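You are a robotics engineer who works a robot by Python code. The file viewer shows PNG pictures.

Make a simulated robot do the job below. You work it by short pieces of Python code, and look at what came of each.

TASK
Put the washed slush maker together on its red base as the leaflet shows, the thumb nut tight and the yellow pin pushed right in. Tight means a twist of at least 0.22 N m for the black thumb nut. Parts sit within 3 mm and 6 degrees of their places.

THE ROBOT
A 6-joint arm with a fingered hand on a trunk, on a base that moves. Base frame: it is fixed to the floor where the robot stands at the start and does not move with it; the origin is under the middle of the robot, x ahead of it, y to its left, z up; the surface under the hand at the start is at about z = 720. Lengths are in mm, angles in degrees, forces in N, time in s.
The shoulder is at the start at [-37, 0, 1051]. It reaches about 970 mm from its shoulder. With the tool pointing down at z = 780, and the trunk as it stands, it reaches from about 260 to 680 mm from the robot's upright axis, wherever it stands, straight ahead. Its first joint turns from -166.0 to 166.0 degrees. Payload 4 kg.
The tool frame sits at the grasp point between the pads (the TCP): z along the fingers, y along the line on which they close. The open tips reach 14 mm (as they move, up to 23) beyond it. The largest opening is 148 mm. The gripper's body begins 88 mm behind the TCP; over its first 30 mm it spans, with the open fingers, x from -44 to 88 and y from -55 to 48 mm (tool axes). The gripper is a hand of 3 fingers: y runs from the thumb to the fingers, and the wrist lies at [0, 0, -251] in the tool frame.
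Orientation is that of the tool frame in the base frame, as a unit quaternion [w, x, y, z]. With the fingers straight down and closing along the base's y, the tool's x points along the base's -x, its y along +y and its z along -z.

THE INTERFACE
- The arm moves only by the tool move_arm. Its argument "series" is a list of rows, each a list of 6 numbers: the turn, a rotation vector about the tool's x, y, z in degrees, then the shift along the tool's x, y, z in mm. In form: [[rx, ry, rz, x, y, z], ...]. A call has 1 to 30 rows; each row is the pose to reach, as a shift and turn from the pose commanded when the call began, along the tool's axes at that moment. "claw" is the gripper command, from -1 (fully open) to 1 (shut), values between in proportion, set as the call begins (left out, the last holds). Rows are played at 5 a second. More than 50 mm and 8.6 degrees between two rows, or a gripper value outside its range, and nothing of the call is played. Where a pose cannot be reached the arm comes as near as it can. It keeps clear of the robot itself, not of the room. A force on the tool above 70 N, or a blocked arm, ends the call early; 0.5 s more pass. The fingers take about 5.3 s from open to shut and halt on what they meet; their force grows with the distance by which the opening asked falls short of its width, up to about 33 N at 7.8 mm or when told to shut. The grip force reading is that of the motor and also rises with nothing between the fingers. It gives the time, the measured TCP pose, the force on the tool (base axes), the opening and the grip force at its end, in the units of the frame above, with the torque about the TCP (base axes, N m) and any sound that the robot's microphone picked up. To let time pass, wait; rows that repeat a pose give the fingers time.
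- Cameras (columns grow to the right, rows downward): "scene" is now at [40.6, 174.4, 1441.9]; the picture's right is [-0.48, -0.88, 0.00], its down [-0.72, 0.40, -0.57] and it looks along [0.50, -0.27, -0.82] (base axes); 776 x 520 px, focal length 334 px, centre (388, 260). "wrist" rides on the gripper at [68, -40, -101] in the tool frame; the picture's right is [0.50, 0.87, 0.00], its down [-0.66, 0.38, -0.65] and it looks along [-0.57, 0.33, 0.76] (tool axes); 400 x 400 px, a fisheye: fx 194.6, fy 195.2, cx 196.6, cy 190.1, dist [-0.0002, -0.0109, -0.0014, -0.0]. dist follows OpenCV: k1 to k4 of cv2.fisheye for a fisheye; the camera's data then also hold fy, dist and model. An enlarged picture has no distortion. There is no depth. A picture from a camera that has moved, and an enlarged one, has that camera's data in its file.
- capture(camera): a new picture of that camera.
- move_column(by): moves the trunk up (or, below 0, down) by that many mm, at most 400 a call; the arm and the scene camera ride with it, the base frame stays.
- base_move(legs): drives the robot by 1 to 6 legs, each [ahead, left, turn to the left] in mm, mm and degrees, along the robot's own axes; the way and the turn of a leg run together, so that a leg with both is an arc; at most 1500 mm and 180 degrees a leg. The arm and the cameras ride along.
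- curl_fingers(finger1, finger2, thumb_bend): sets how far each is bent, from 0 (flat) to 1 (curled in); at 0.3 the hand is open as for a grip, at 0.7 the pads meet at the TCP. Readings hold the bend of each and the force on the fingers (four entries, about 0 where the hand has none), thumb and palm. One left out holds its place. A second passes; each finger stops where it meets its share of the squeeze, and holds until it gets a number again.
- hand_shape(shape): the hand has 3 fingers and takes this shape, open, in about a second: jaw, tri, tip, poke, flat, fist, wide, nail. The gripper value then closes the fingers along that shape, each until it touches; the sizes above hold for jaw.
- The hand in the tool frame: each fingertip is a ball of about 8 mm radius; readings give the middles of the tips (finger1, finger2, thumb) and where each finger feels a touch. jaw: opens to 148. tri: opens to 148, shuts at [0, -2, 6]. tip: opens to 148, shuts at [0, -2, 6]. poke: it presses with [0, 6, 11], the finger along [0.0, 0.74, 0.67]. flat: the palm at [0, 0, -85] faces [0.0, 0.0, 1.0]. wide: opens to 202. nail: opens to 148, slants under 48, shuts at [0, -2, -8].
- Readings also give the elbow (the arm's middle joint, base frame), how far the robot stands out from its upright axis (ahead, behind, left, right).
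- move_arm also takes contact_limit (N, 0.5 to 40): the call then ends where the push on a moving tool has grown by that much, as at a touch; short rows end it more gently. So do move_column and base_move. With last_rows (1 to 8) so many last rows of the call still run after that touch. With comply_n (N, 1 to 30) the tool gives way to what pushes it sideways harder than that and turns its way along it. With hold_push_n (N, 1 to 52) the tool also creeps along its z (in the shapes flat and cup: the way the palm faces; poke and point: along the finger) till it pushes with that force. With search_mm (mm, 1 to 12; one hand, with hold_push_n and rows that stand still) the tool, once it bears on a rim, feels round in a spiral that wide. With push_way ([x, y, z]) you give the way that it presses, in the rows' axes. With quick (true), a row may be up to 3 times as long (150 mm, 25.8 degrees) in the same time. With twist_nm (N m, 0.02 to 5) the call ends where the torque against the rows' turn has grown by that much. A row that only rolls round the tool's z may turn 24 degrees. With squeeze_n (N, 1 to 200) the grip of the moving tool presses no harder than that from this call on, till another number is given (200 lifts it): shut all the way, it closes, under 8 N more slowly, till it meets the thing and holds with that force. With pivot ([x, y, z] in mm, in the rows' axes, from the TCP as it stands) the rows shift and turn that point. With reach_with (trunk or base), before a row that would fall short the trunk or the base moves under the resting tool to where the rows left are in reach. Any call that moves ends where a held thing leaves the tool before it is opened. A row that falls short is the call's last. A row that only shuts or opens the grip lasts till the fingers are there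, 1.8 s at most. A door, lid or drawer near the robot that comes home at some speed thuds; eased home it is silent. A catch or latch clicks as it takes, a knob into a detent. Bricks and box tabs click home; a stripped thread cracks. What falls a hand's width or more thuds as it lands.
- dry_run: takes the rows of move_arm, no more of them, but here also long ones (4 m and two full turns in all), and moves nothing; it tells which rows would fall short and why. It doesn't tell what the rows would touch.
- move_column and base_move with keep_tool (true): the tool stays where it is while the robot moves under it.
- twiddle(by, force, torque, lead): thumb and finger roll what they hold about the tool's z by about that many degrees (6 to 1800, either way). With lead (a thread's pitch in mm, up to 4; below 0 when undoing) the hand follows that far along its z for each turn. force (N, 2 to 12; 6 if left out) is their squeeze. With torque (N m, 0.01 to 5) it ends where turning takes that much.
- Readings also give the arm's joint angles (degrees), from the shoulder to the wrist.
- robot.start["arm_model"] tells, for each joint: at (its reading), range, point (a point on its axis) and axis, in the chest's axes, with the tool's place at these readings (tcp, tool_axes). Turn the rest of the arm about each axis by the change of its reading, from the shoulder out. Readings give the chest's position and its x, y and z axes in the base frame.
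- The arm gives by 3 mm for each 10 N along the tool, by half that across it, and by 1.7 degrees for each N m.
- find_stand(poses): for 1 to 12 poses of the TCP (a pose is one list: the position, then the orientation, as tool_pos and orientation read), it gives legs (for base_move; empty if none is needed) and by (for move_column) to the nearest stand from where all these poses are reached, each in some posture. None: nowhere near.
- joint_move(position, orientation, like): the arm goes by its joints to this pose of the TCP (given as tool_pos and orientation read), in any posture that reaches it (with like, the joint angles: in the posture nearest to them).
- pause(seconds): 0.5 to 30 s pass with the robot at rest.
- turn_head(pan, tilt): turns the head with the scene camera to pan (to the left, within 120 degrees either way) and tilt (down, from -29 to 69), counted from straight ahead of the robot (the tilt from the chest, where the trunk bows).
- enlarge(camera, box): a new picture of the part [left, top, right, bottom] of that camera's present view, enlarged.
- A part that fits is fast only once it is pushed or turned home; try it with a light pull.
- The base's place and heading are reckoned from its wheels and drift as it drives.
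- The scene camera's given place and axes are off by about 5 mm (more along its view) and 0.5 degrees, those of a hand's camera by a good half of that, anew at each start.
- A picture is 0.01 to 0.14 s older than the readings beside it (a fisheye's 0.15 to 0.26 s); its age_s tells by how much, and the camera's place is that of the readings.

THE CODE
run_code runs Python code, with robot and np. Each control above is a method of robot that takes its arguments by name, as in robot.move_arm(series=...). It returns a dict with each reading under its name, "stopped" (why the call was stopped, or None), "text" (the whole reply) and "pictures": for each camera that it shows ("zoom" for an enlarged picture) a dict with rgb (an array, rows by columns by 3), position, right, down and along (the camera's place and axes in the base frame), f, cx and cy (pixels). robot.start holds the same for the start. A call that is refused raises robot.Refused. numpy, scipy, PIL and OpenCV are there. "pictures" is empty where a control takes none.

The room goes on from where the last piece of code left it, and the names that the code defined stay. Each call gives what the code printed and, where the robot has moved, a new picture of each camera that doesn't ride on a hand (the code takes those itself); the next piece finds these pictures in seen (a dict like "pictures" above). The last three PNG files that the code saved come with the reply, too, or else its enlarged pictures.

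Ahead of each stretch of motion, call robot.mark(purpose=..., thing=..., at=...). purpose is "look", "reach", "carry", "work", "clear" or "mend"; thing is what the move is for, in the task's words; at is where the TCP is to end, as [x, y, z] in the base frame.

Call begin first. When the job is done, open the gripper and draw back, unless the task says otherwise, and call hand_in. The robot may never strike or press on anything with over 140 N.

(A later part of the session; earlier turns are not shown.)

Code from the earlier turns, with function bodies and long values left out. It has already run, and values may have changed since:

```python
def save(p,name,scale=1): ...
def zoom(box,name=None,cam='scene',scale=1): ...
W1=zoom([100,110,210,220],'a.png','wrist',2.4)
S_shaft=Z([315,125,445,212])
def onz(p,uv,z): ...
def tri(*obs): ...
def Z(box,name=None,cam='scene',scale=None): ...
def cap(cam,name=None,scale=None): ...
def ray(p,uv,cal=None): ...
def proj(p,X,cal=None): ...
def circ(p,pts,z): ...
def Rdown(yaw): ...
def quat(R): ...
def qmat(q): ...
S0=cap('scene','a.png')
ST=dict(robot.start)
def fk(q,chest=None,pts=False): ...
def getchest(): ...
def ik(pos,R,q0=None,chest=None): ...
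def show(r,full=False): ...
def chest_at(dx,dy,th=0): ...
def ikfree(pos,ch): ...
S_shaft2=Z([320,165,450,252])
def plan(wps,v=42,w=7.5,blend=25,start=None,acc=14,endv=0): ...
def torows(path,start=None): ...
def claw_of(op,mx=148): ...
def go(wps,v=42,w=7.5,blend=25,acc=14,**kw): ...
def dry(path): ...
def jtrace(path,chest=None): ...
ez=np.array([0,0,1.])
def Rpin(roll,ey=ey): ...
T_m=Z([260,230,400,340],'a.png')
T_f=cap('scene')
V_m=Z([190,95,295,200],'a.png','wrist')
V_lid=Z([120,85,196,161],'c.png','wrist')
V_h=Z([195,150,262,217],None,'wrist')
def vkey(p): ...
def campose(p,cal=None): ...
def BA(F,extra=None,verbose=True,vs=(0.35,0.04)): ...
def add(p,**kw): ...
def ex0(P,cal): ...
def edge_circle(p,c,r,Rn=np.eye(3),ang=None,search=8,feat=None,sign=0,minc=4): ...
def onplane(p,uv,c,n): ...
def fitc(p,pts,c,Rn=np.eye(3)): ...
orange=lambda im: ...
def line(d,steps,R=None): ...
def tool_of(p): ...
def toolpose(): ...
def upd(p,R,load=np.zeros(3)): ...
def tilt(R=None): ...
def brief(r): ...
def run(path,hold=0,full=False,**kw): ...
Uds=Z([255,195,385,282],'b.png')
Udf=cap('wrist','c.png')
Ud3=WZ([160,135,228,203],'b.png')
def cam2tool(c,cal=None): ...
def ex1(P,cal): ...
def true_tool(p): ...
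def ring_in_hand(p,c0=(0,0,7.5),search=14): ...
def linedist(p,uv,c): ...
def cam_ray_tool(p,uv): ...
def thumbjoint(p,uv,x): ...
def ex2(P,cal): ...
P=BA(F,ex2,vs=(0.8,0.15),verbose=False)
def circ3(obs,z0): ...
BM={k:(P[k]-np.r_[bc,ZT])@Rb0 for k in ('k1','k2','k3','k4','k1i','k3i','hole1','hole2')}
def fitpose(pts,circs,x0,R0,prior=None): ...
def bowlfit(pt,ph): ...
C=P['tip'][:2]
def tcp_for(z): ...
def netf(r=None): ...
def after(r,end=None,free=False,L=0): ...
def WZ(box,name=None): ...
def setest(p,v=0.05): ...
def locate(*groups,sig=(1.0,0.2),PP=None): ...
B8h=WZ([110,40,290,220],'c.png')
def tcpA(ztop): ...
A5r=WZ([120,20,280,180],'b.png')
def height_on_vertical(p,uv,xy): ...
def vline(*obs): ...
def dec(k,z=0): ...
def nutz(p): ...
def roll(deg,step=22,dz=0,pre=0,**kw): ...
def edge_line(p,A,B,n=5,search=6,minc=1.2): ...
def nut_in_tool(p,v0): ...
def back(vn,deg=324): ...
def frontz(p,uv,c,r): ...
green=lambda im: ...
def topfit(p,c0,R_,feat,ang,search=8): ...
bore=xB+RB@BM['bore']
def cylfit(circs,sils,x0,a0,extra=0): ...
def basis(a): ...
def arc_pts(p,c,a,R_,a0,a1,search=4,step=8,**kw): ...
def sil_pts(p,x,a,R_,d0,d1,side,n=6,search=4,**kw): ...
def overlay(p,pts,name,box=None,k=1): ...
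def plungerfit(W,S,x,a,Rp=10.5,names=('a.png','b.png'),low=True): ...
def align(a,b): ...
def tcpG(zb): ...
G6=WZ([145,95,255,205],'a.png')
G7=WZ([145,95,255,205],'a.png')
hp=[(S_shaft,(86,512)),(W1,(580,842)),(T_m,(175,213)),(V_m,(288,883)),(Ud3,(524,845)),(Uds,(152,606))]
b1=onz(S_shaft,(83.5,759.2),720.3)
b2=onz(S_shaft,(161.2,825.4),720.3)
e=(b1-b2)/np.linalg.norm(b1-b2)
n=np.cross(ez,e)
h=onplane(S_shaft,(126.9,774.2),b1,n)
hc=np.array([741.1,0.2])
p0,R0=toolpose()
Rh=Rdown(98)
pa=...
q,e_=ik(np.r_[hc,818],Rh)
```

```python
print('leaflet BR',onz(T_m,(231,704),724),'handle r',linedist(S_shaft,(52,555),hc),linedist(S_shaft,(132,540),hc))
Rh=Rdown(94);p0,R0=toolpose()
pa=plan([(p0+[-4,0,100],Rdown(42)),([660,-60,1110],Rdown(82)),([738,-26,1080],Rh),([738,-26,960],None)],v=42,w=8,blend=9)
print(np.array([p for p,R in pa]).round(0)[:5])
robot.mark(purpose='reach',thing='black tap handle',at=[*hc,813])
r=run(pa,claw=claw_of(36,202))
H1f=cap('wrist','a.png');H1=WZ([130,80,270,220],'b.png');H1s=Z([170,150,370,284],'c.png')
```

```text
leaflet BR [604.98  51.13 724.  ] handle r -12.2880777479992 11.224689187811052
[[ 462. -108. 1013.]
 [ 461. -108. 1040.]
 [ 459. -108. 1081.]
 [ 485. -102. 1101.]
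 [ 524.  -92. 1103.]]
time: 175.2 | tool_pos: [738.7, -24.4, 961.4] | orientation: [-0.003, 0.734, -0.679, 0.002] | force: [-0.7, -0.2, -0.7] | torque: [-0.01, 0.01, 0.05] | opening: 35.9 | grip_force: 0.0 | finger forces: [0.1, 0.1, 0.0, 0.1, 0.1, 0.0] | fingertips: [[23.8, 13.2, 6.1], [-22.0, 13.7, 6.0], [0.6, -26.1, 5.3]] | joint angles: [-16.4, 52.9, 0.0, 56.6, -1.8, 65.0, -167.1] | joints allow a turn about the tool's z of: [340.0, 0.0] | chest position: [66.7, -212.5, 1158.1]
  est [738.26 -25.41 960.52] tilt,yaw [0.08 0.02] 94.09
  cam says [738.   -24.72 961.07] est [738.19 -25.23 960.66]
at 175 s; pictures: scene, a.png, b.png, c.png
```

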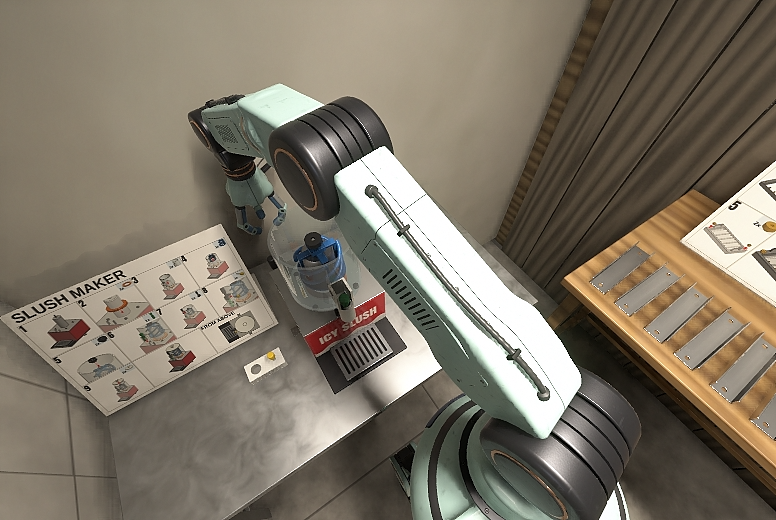

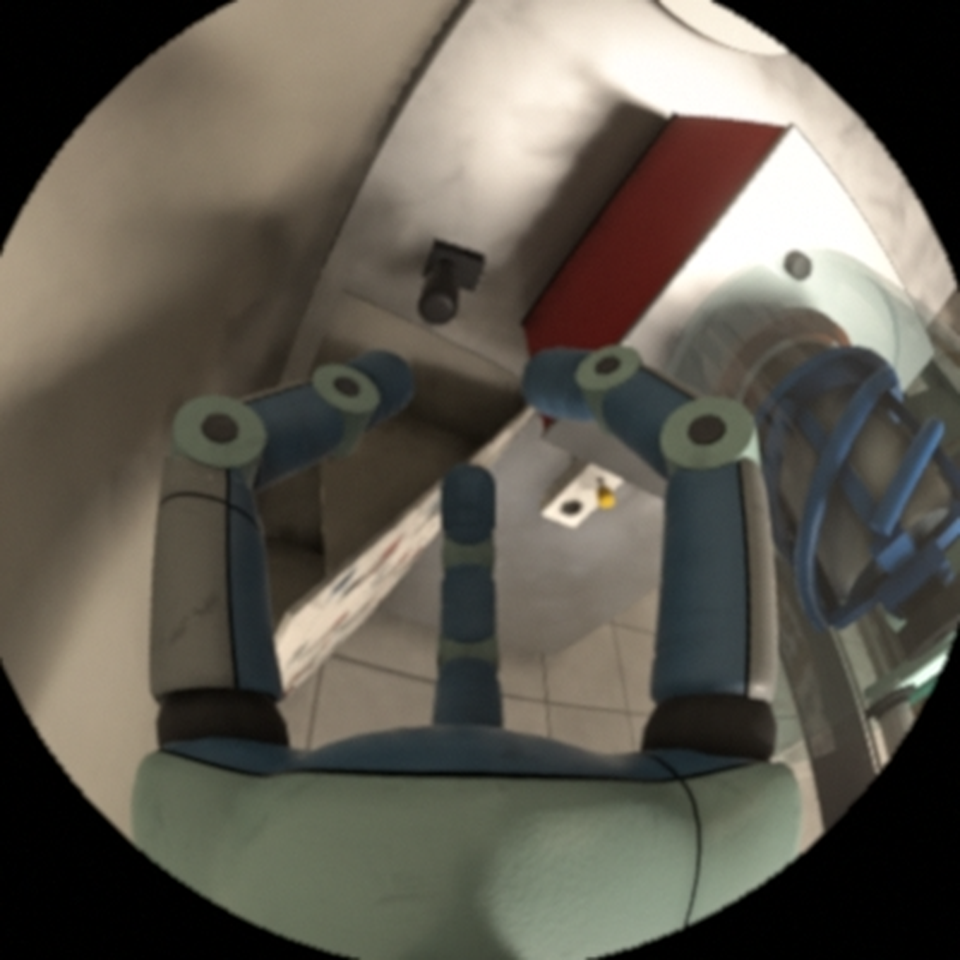

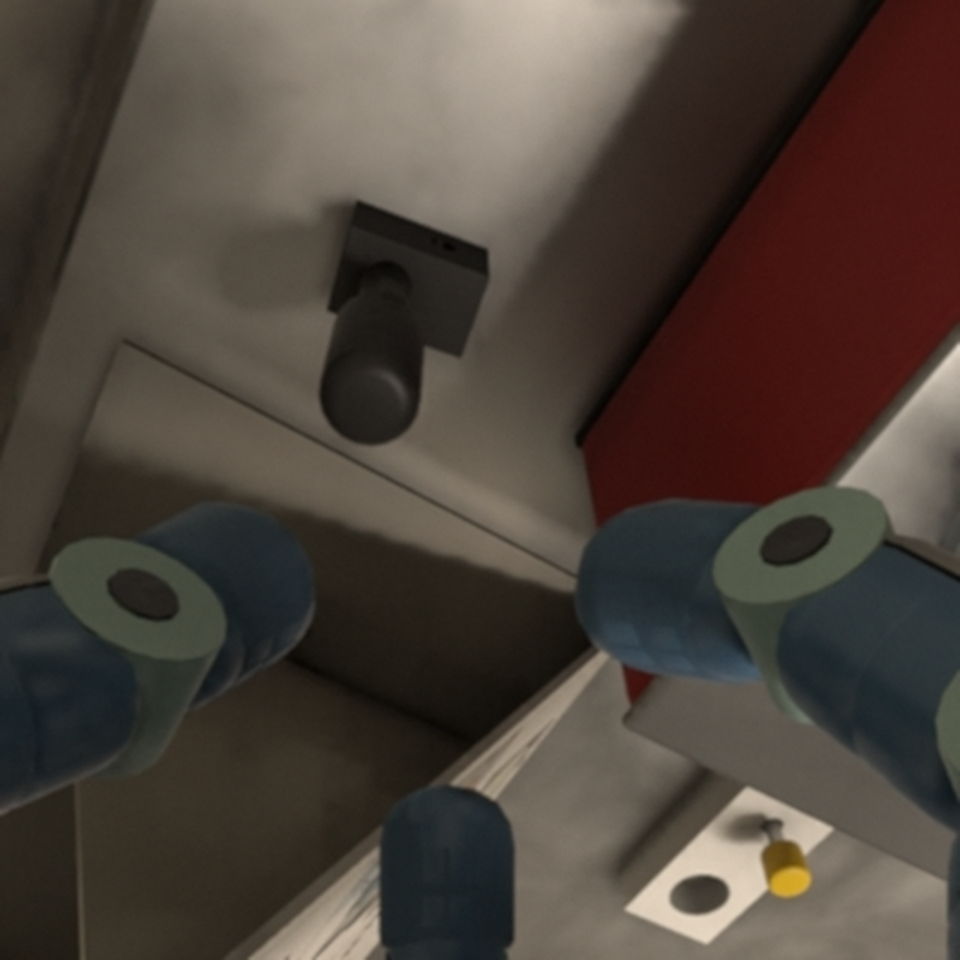

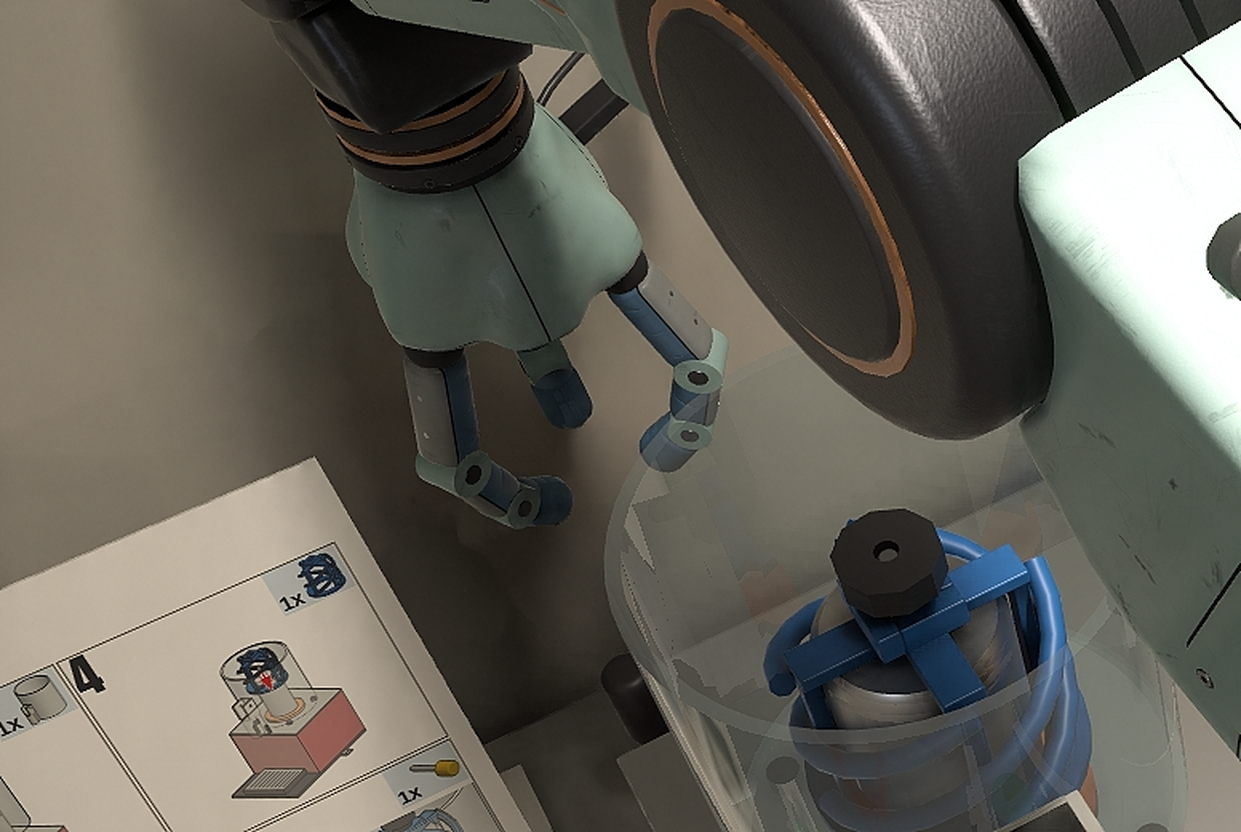

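```python
import inspect
print(toolpose())
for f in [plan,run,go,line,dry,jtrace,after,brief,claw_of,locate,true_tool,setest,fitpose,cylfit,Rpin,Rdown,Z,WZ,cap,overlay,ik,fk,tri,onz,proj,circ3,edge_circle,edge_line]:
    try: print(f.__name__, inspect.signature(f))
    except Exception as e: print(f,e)
print({k:np.round(v,1) for k,v in P.items()})
print(BM)
cap('wrist','H1f2'); cap('scene','H1s2')
```

```text
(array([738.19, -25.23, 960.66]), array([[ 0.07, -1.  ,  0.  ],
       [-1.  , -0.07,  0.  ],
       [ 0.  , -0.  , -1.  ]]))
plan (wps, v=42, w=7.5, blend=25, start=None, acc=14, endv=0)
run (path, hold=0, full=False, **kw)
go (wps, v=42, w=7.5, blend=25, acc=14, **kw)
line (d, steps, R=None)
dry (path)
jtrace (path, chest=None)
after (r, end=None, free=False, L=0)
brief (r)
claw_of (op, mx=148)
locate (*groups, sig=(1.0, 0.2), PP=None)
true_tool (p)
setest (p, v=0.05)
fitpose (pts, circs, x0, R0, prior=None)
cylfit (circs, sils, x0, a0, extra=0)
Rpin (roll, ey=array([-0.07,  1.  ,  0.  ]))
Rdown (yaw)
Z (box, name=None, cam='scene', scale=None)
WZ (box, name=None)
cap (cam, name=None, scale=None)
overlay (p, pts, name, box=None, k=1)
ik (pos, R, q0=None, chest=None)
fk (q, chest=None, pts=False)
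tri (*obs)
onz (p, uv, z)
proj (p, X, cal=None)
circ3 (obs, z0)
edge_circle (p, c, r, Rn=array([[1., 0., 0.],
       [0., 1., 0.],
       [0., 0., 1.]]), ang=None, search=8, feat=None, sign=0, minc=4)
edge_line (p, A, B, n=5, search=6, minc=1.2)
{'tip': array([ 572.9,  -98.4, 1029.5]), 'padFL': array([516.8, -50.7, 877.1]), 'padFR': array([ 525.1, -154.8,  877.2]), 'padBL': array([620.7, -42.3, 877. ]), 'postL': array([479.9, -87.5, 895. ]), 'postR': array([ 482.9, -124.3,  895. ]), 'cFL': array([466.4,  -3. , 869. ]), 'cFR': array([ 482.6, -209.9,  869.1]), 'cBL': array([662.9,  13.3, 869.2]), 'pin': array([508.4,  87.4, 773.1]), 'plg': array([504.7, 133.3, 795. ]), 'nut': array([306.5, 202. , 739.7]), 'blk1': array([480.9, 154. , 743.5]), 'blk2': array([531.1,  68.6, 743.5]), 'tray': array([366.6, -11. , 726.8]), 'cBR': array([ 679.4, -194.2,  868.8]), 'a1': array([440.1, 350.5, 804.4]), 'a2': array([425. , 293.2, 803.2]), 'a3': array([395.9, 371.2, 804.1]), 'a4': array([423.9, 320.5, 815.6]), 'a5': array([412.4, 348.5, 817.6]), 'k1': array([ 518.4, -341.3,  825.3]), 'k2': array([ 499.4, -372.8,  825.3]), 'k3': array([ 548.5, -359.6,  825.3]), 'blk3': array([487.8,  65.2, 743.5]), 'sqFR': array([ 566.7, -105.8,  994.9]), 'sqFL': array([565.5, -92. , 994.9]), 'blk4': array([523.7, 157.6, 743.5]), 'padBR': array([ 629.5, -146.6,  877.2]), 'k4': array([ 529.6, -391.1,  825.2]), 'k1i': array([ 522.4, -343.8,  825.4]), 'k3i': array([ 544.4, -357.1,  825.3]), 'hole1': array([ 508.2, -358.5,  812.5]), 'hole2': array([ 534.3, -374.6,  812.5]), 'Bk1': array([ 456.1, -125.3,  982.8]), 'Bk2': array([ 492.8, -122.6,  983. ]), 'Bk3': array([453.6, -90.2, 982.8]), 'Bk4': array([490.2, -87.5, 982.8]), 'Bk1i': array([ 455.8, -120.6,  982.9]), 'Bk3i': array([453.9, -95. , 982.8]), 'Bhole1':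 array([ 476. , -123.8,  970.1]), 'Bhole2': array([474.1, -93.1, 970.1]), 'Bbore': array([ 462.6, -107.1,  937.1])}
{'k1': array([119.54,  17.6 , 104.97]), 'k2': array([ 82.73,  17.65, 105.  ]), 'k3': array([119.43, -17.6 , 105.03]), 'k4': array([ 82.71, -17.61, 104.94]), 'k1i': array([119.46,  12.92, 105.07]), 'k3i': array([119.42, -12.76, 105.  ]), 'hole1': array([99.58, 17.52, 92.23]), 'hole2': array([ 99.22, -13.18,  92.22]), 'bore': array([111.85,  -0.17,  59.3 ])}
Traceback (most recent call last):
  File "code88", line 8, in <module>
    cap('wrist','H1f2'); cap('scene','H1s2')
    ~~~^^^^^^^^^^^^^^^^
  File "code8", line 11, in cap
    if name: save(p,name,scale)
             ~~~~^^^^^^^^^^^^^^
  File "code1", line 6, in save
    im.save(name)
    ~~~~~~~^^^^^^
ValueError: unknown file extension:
at 175 s; pictures: none, as the robot has not moved
```

```python
a=cap('wrist','H1f2.png'); b=cap('scene','H1s2.png')
H1b=WZ([130,80,270,220],'H1b.png')
```

```text
at 175 s; pictures: H1f2.png, H1s2.png, H1b.png
```

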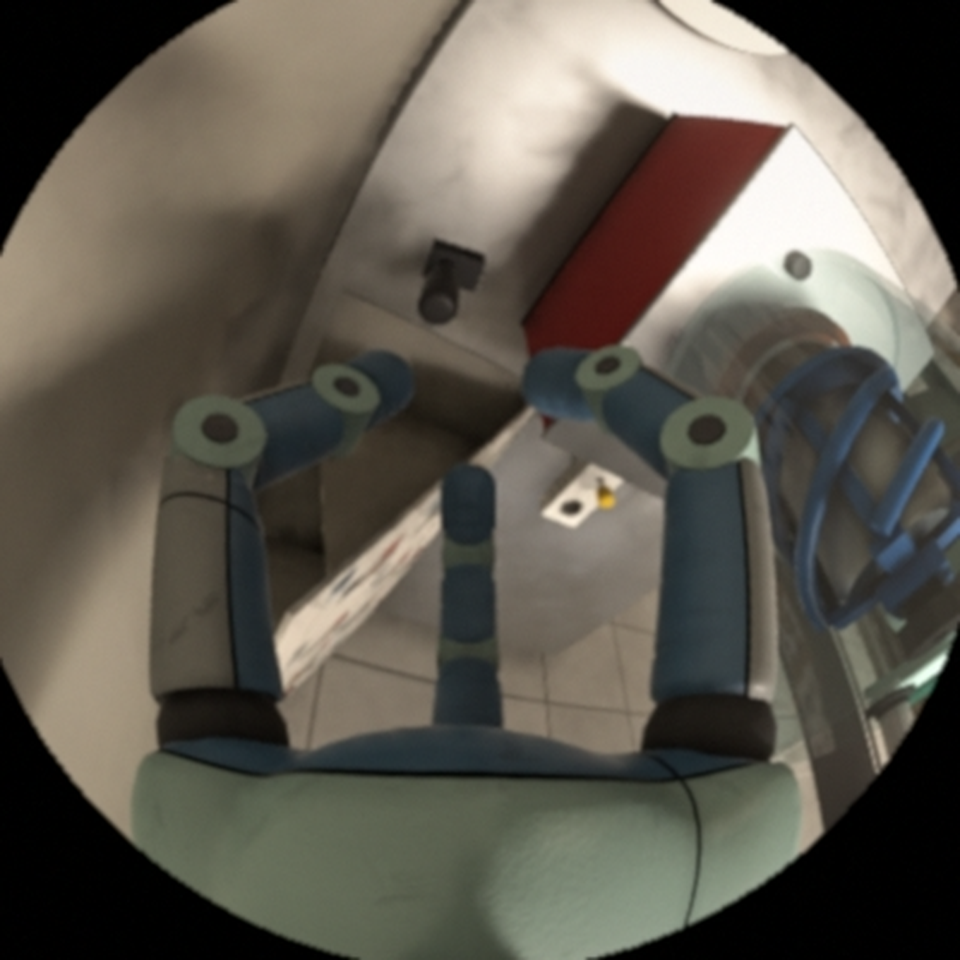

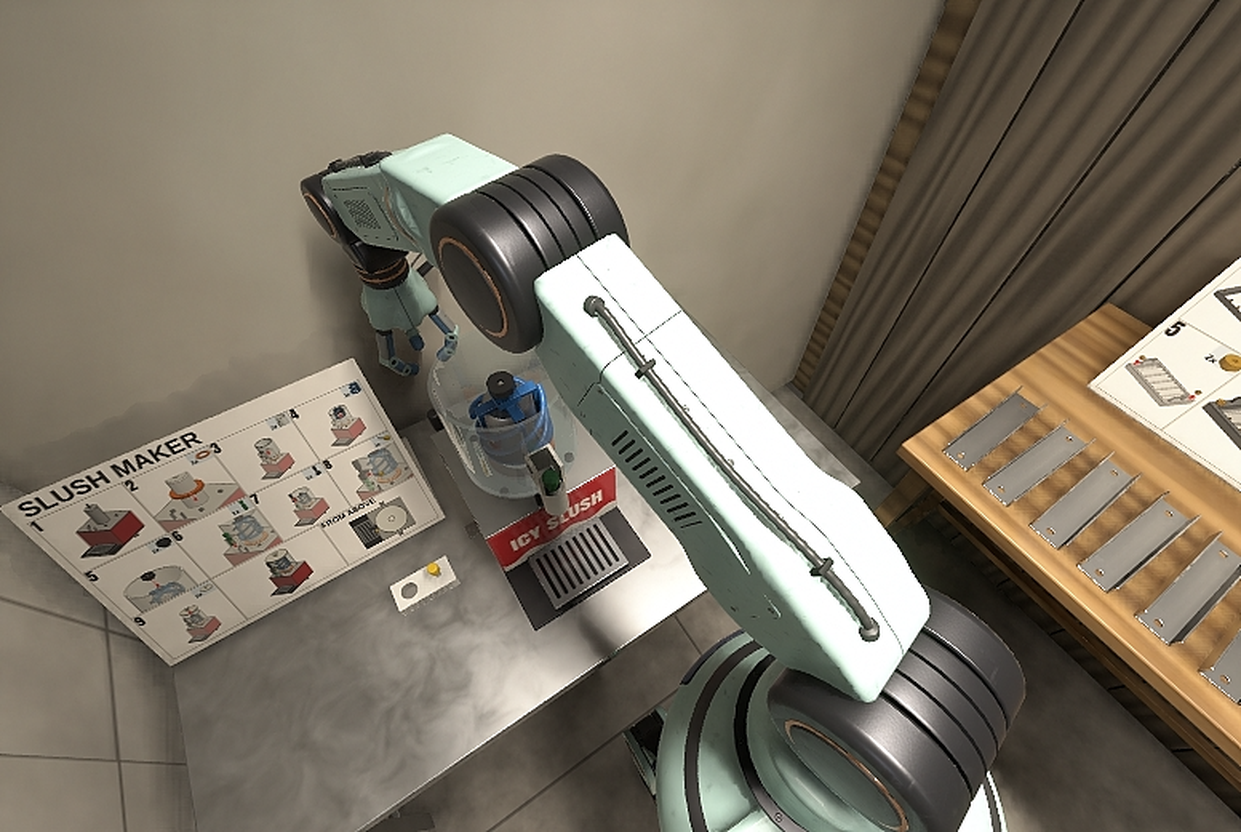

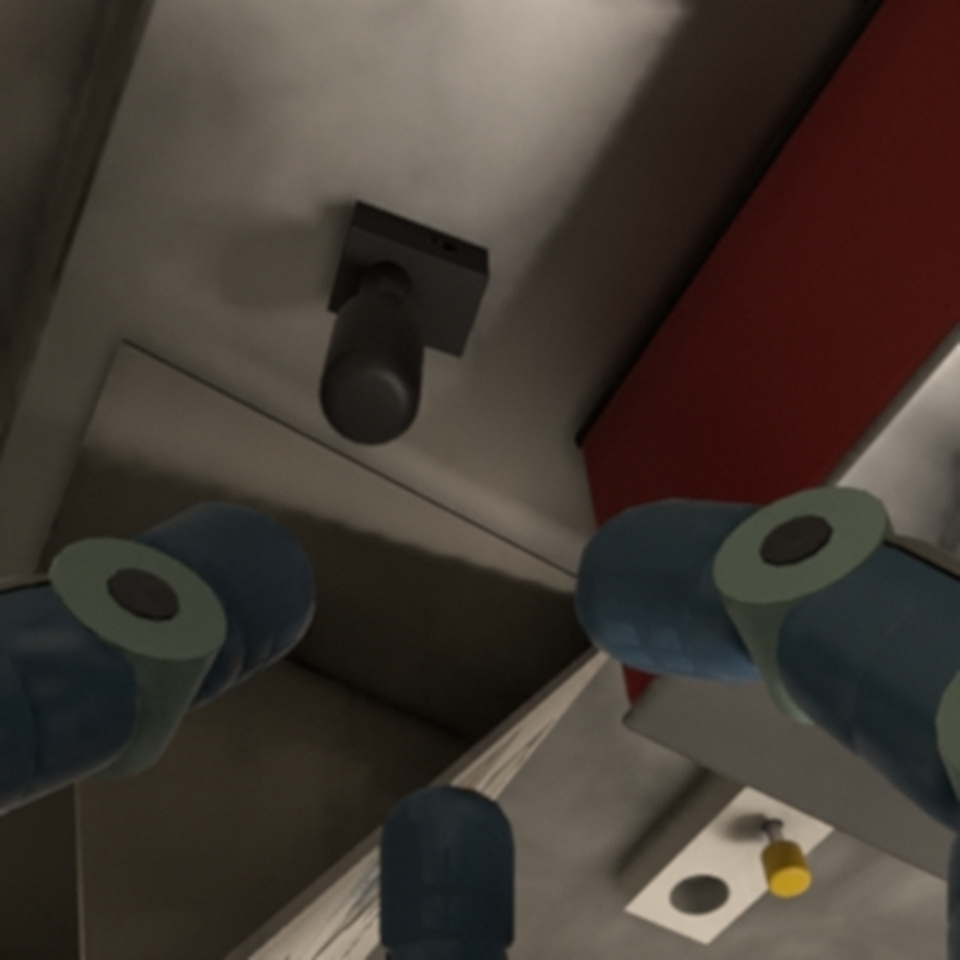

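```python
Z([120,295,215,385],'L7.png'); Z([195,260,285,350],'L8.png'); Z([100,330,215,415],'L9.png')
locate((H1,dict(cBL=(623,719),blk2=(749,787),blk4=(625,909),blk1=(707,944),pin=(790,881))))
print(true_tool(H1))
print(onz(H1,(370,400),819),onz(H1,(358,201),720.3),onz(H1,(488,251),720.3),onz(H1,(488,276),745.6),onz(H1,(461,357),745.6),onz(H1,(328,308),745.6))
print({k:v for k,v in ST.items() if k!='text'})
```

```text
view corr [ 3.33  1.63 -0.18  0.15  0.09 -0.  ] sd [0.83 0.92 0.98 0.13 0.12 0.19] px [ 4.7 22.5  1.8  1.2  2.7]
(array([734.59, -26.01, 962.05]), array([[ 0.08, -1.  ,  0.  ],
       [-1.  , -0.08, -0.  ],
       [ 0.  , -0.  , -1.  ]]))
[738.66   2.31 819.  ] [755.17  -6.73 720.3 ] [717.48 -16.6  720.3 ] [718.33 -16.93 745.6 ] [711.85   5.22 745.6 ] [749.66  14.86 745.6 ]
{'stopped': None, 'time': 175.2, 'tool_pos': [738.7, -24.4, 961.4], 'orientation': [-0.003, 0.734, -0.679, 0.002], 'force': [-0.7, -0.2, -0.7], 'torque': [-0.01, 0.01, 0.05], 'opening': 35.9, 'grip_force': 0.0, 'shape': 'wide', 'bend': [0.6, 0.61, 0.6], 'finger forces': [0.1, 0.1, 0.0, 0.1, 0.1, 0.0], 'fingertips': [[23.8, 13.2, 6.1], [-22.0, 13.7, 6.0], [0.6, -26.1, 5.3]], 'joint angles': [-16.4, 52.9, 0.0, 56.6, -1.8, 65.0, -167.1], 'elbow': [417.3, -120.3, 1323.2], 'trunk travel left (down, up)': [-303.0, 14.0], 'robot x, y, heading': [113.1, -213.5, 0.2], 'stands out': [698.0, 260.0, 355.0, 260.0], 'chest position': [66.7, -212.5, 1158.1], 'chest axes': [[0.9956, 0.0036, -0.094], [-0.0036, 1.0, -0.0001], [0.094, 0.0004, 0.9956]], 'head pan, tilt': [-28.8, 55.3], 'pictures': {'scene': {'position': array([  40.6,  174.4, 1441.9]), 'right': array([-0.48, -0.88,  0.  ]), 'down': array([-0.72,  0.4 , -0.57]), 'along': array([ 0.5 , -0.27, -0.82]), 'f': 333.5, 'cx': 388.0, 'cy': 260.0,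 'age_s': 0.029, 'rgb': array([[[111, 105,  89],
        [113, 105,  90],
        [114, 105,  92],
        ...,
        [107,  94,  77],
        [107,  94,  77],
        [105,  93,  75]],

       [[113, 107,  89],
        [113, 106,  89],
        [114, 106,  91],
        ...,
        [106,  92,  75],
        [105,  92,  74],
        [101,  89,  71]],

       [[113, 106,  88],
        [115, 107,  90],
        [114, 106,  90],
        ...,
        [106,  92,  75],
        [104,  90,  73],
        [101,  88,  71]],

       ...,

       [[155, 144, 126],
        [154, 144, 126],
        [152, 142, 125],
        ...,
        [ 94, 105,  92],
        [ 92, 103,  90],
        [ 93, 103,  91]],

       [[156, 145, 127],
        [155, 144, 126],
        [153, 142, 125],
        ...,
        [ 93, 104,  91],
        [ 90, 101,  88],
        [ 92, 103,  90]],

       [[154, 143, 125],
        [154, 144, 126],
        [154, 144, 126],
        ...,
        [ 93, 104,  91],
        [ 92, 104,  91],
        [ 92, 104,  91]]], shape=(520, 776, 3), dtype=uint8)}, 'wrist': {'position': array([ 263. , -137.9, 1288.6]), 'right': array([-0.5 ,  0.87,  0.  ]), 'down': array([0.66, 0.38, 0.65]), 'along': array([ 0.57,  0.33, -0.76]), 'f': 194.6, 'cx': 196.6, 'cy': 190.1, 'fy': 195.2, 'dist': array([-0.  , -0.01, -0.  , -0.  ]), 'model': 'fisheye', 'age_s': 0.205, 'rgb': array([[[0, 0, 0],
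        [0, 0, 0],
        [0, 0, 1],
        ...,
        [0, 0, 0],
        [1, 1, 0],
        [0, 1, 0]],

       [[0, 0, 0],
        [0, 0, 1],
        [0, 0, 0],
        ...,
        [0, 0, 0],
        [0, 0, 0],
        [0, 1, 0]],

       [[0, 0, 1],
        [0, 0, 1],
        [0, 0, 0],
        ...,
        [1, 1, 1],
        [0, 0, 0],
        [0, 1, 0]],

       ...,

       [[0, 0, 0],
        [0, 0, 0],
        [0, 1, 1],
        ...,
        [0, 0, 0],
        [1, 1, 0],
        [1, 1, 0]],

       [[0, 0, 0],
        [0, 0, 0],
        [0, 0, 1],
        ...,
        [0, 0, 0],
        [0, 0, 0],
        [0, 0, 0]],

       [[0, 0, 0],
        [0, 0, 0],
        [0, 0, 0],
        ...,
        [0, 0, 0],
        [0, 1, 0],
        [0, 0, 0]]], shape=(400, 400, 3), dtype=uint8)}}, 'arm_model': {'at': [18.19, -10.5, 0.0, 95.17, 3.19, 85.59, -108.16], 'range': [[-164.0, 164.0], [-84.0, 118.0], [0.0, 0.0], [2.0, 147.0], [-164.0, 164.0], [-115.0, 115.0], [-172.0, 172.0]], 'point': [[30.0, 0.0, -167.5], [30.0, 0.0, 0.0], [10.6, 6.4, 110.4], [0.7, 9.6, 375.1], [102.0, -23.6, 423.2], [324.3, -96.7, 445.0], [336.7, -96.7, 376.1]], 'axis': [[0.0, 0.0, -1.0], [0.3121, 0.95, 0.0], [0.0, 0.0, 0.0], [0.3121, 0.95, 0.0], [0.9459, -0.3108, 0.0928], [0.3067, 0.9502, 0.0554], [0.1779, -0.0001, -0.984]], 'slides': [False, False, False, False, False, False, False], 'tcp': [368.9, -96.7, 198.3], 'tool_axes': [[-0.984, 0.0001, -0.1779], [0.0001, 1.0, -0.0001], [0.1779, -0.0001, -0.984]]}, "joints allow a turn about the tool's z of": [340.0, 0.0], 'touch': [[10.4, 4.8, 4.9], [-9.4, 6.3, 6.3], [-0.2, -9.9, 6.7]], 'stopped in row 15': "the force on the tool changed by as much as was asked; the commanded pose now lies on the row's line, as far along as the tool got", 'mean force': [-0.26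, 0.21, 0.12], 'heard': 'thud', 'stopped in row 7': 'the held thing left the tool; the commanded pose is now the measured one', 'stopped in row 10': "the force on the tool changed by as much as was asked; the commanded pose now lies on the row's line, as far along as the tool got", 'stopped in row 29': "the force on the tool changed by as much as was asked; the commanded pose now lies on the row's line, as far along as the tool got", 'stopped in row 28': "the force on the tool changed by as much as was asked; the commanded pose now lies on the row's line, as far along as the tool got", 'stopped in row 11': "the force on the tool changed by as much as was asked; the commanded pose now lies on the row's line, as far along as the tool got", 'stopped in row 13': 'the torque grew by the amount asked; the commanded pose is now the measured one', 'stopped in row 6': 'the torque grew by the amount asked; the commanded pose is now the measured one', 'stopped in row 9': "the force on the tool changed by as much as was asked; the commanded pose now lies on the row's line, as far along as the tool got"}
at 175 s; pictures: L7.png, L8.png, L9.png
```

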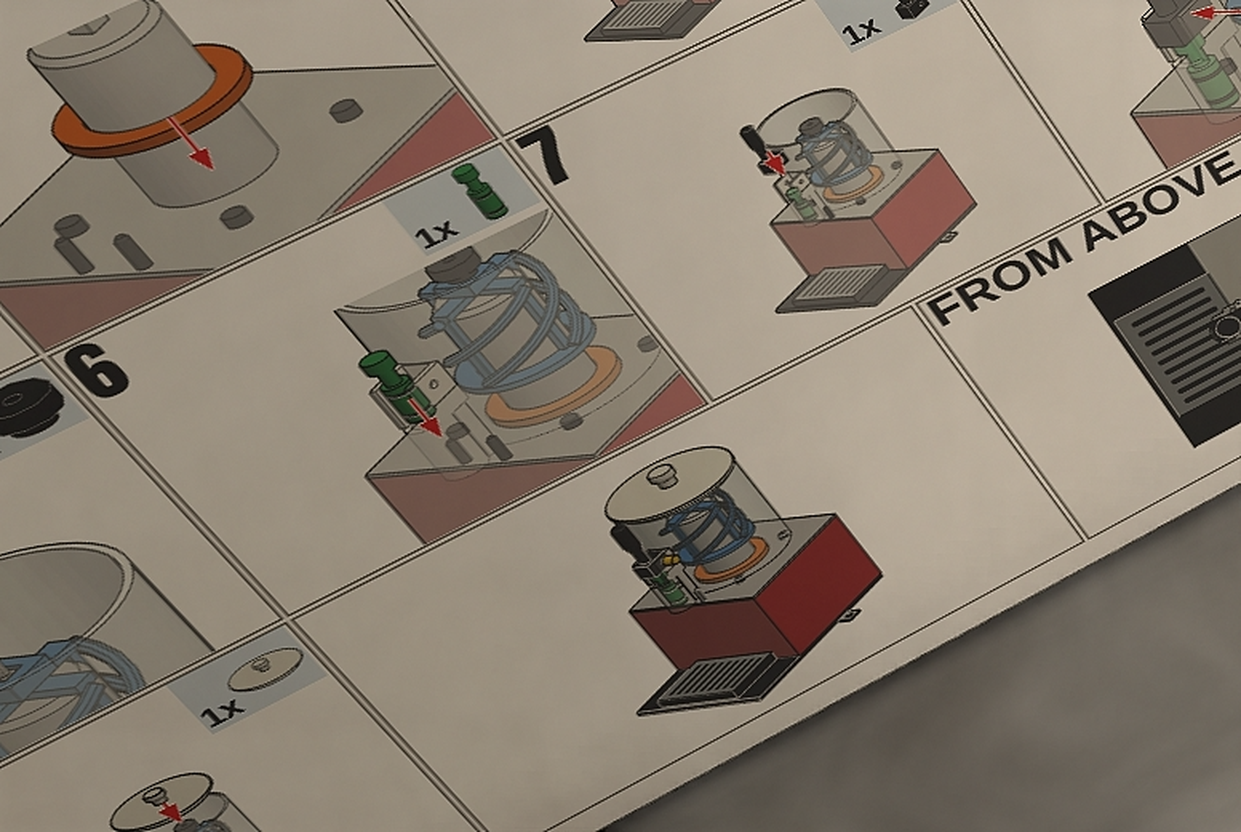

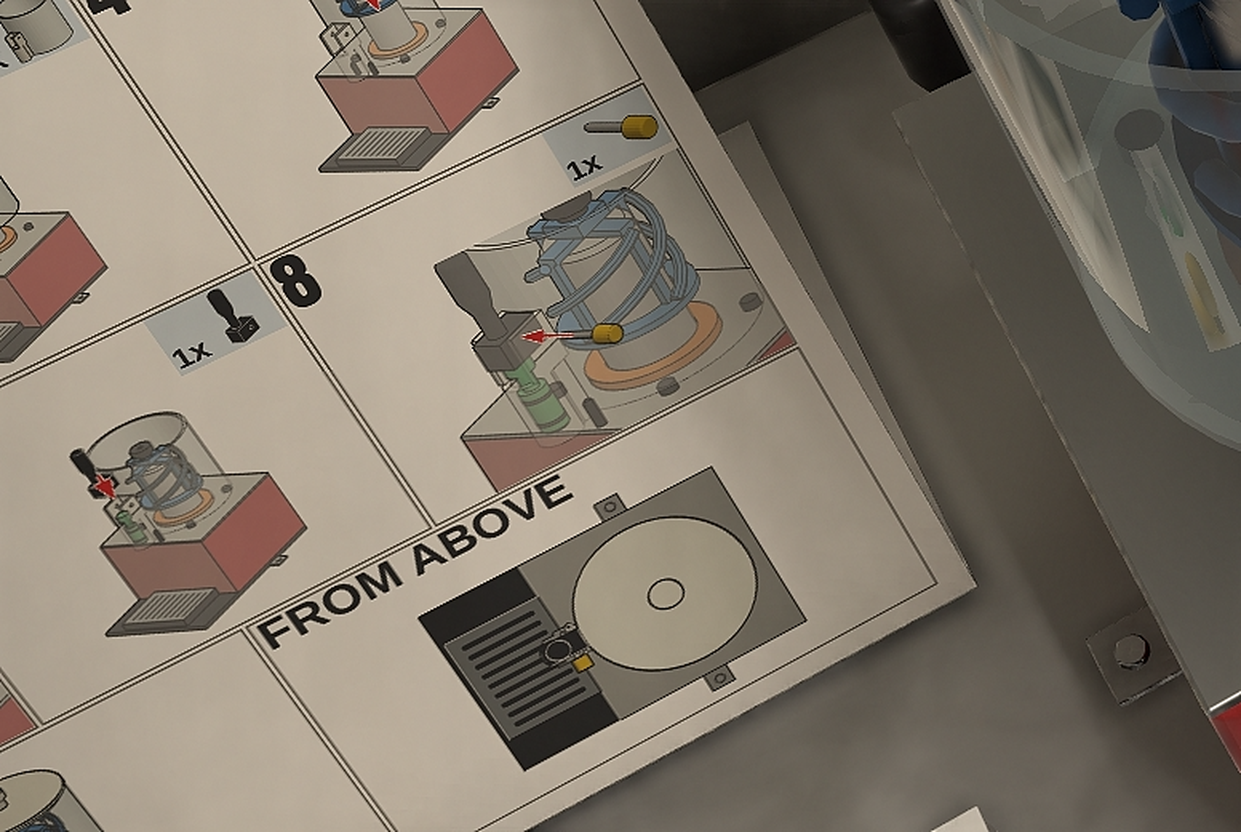

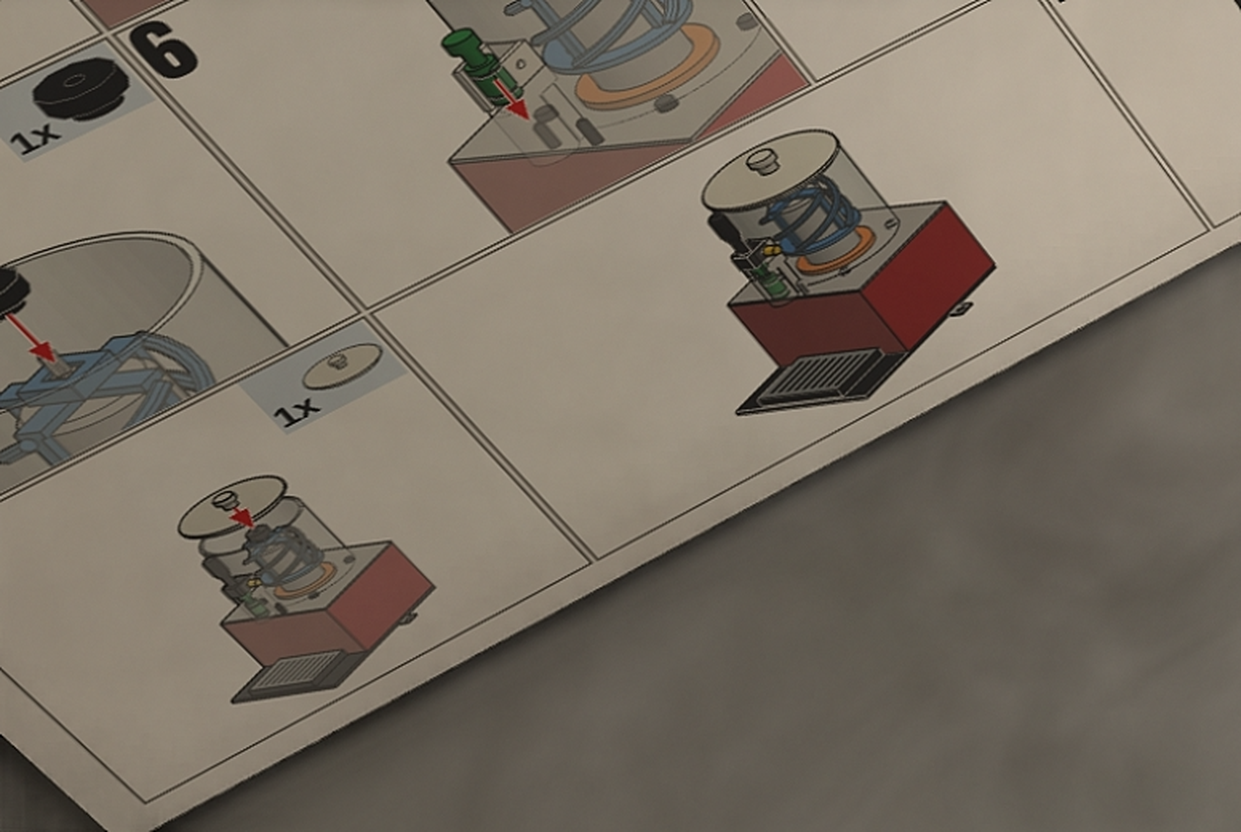

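```python
locate((H1,dict(cBL=(623,719),blk4=(625,909),blk1=(707,944),pin=(790,881))))
tp,tR=true_tool(H1);print(tp, onz(H1,(370,400),819)-tp, tilt(tR))
print(hc)
pth=plan([((738.5,-25,868),None),((741.5,1.5,846),None)],blend=8)
print(len(pth)); jtrace(pth)
dry(pth+[(np.array([741.5,1.5,812]),Rdown(94))])
```

```text
view corr [ 3.54  1.73  0.34  0.09  0.03 -0.03] sd [0.89 0.81 0.99 0.12 0.12 0.19] px [3.9 0.4 0.6 2.6]
[734.25 -25.63 961.79] [   4.18   28.45 -142.79] (array([ 0.22, -0.17]), 94.34)
[741.1   0.2]
6
[738. -25. 948.] [ -16.   54.    0.   57.   -2.   64. -167.] 0.0
[738. -25. 925.] [ -16.   56.    0.   57.   -2.   62. -167.] 0.0
[738. -25. 889.] [ -16.   59.    0.   57.   -2.   59. -167.] 0.0
[739. -19. 863.] [ -17.   62.    0.   56.   -2.   57. -166.] 0.0
[741.  -5. 852.] [ -18.   64.    0.   53.   -2.   58. -165.] 0.0
[742.   2. 846.] [ -18.   65.    0.   52.   -2.   58. -165.] 0.0
7 rows: every row is in reach
fingertips at the last pose, as now bent (base frame): [[730.0, -21.0, 807.0], [727.0, 24.0, 807.0], [767.0, 5.0, 807.0]]
at 175 s; pictures: scene
```

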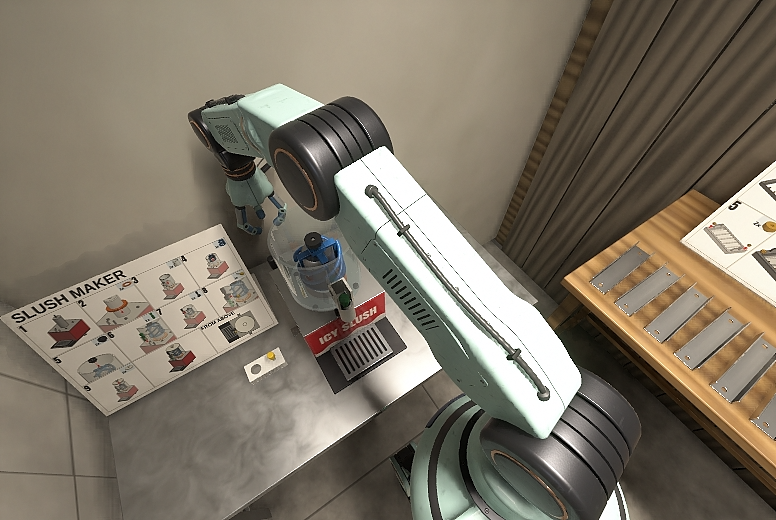

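```python
for pos in [(738.5,-25,868),(741.5,1.5,846),(741.5,1.5,812)]:
    q,e=ik(np.array(pos),Rdown(94));_,_,pts=fk(q,pts=True);print(q.round(0));print(pts.round(0))
    rim=np.array([[C[0]+85*np.cos(t),C[1]+85*np.sin(t),1047] for t in np.linspace(0,6.283,90)])
    for i in range(2,6):
        A,B=pts[i],pts[i+1];t=np.linspace(0,1,50)[:,None];S=A+t*(B-A)
        print(i,np.linalg.norm(S[:,None]-rim[None],axis=2).min().round(0))
q=np.array(ST['joint angles']);_,_,pts=fk(q,pts=True)
overlay(b,pts,'ov.png')
```

```text
[ -16.   61.    0.   57.   -2.   57. -167.]
[[  81. -212.  989.]
 [  97. -212. 1155.]
 [ 195. -185. 1201.]
 [ 441. -116. 1273.]
 [ 550.  -83. 1246.]
 [ 739.  -25. 1119.]
 [ 739.  -25. 1049.]]
2 231.0
3 207.0
4 112.0
5 96.0
[ -18.   65.    0.   51.   -2.   58. -165.]
[[  81. -212.  989.]
 [  97. -212. 1155.]
 [ 197. -180. 1193.]
 [ 444. -101. 1246.]
 [ 553.  -64. 1220.]
 [ 742.    1. 1097.]
 [ 742.    1. 1027.]]
2 203.0
3 179.0
4 101.0
5 111.0
[ -18.   69.    0.   50.   -2.   56. -165.]
[[  81. -212.  989.]
 [  97. -212. 1155.]
 [ 199. -180. 1186.]
 [ 449.  -99. 1222.]
 [ 557.  -63. 1192.]
 [ 742.    1. 1063.]
 [ 742.    1.  993.]]
2 179.0
3 153.0
4 76.0
5 111.0
at 175 s; pictures: ov.png
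```

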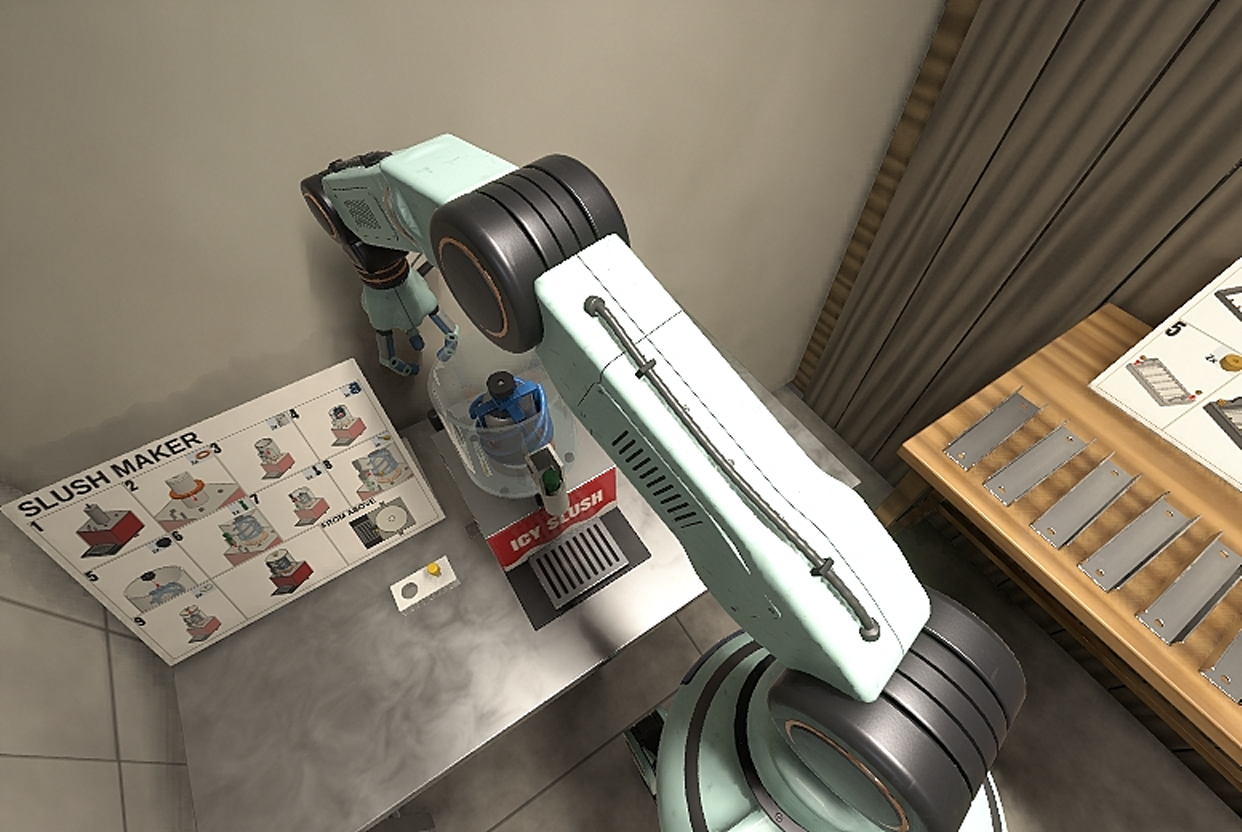

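```python
robot.mark(purpose='reach',thing='black tap handle',at=[741.5,1.5,813])
r=run(plan([((738.5,-25,872),None),((741.5,1.0,845),None)],v=28,acc=10,blend=8))
H2f=cap('wrist','H2f.png');H2=WZ([130,80,270,220],'H2.png');H2s=Z([190,130,400,330],'H2s.png')
```

```text
time: 177.0 | tool_pos: [742.0, 2.5, 844.6] | orientation: [-0.001, 0.734, -0.68, 0.001] | force: [-0.2, 0.1, 0.2] | torque: [0.0, 0.01, -0.03] | opening: 35.9 | grip_force: 0.2 | finger forces: [0.1, 0.0, 0.1, 0.1, 0.0, 0.0] | fingertips: [[23.8, 13.2, 6.1], [-22.0, 13.7, 6.0], [0.6, -26.1, 5.3]] | joint angles: [-18.2, 65.5, 0.0, 51.0, -2.1, 58.2, -164.9] | joints allow a turn about the tool's z of: [330.0, 0.0] | chest position: [66.7, -212.5, 1158.1]
  est [741.67   1.5  844.87] tilt,yaw [0.11 0.  ] 94.17
  cam says [742.75   1.5  844.58] est [741.94   1.5  844.8 ]
at 177 s; pictures: scene, H2f.png, H2.png, H2s.png
```

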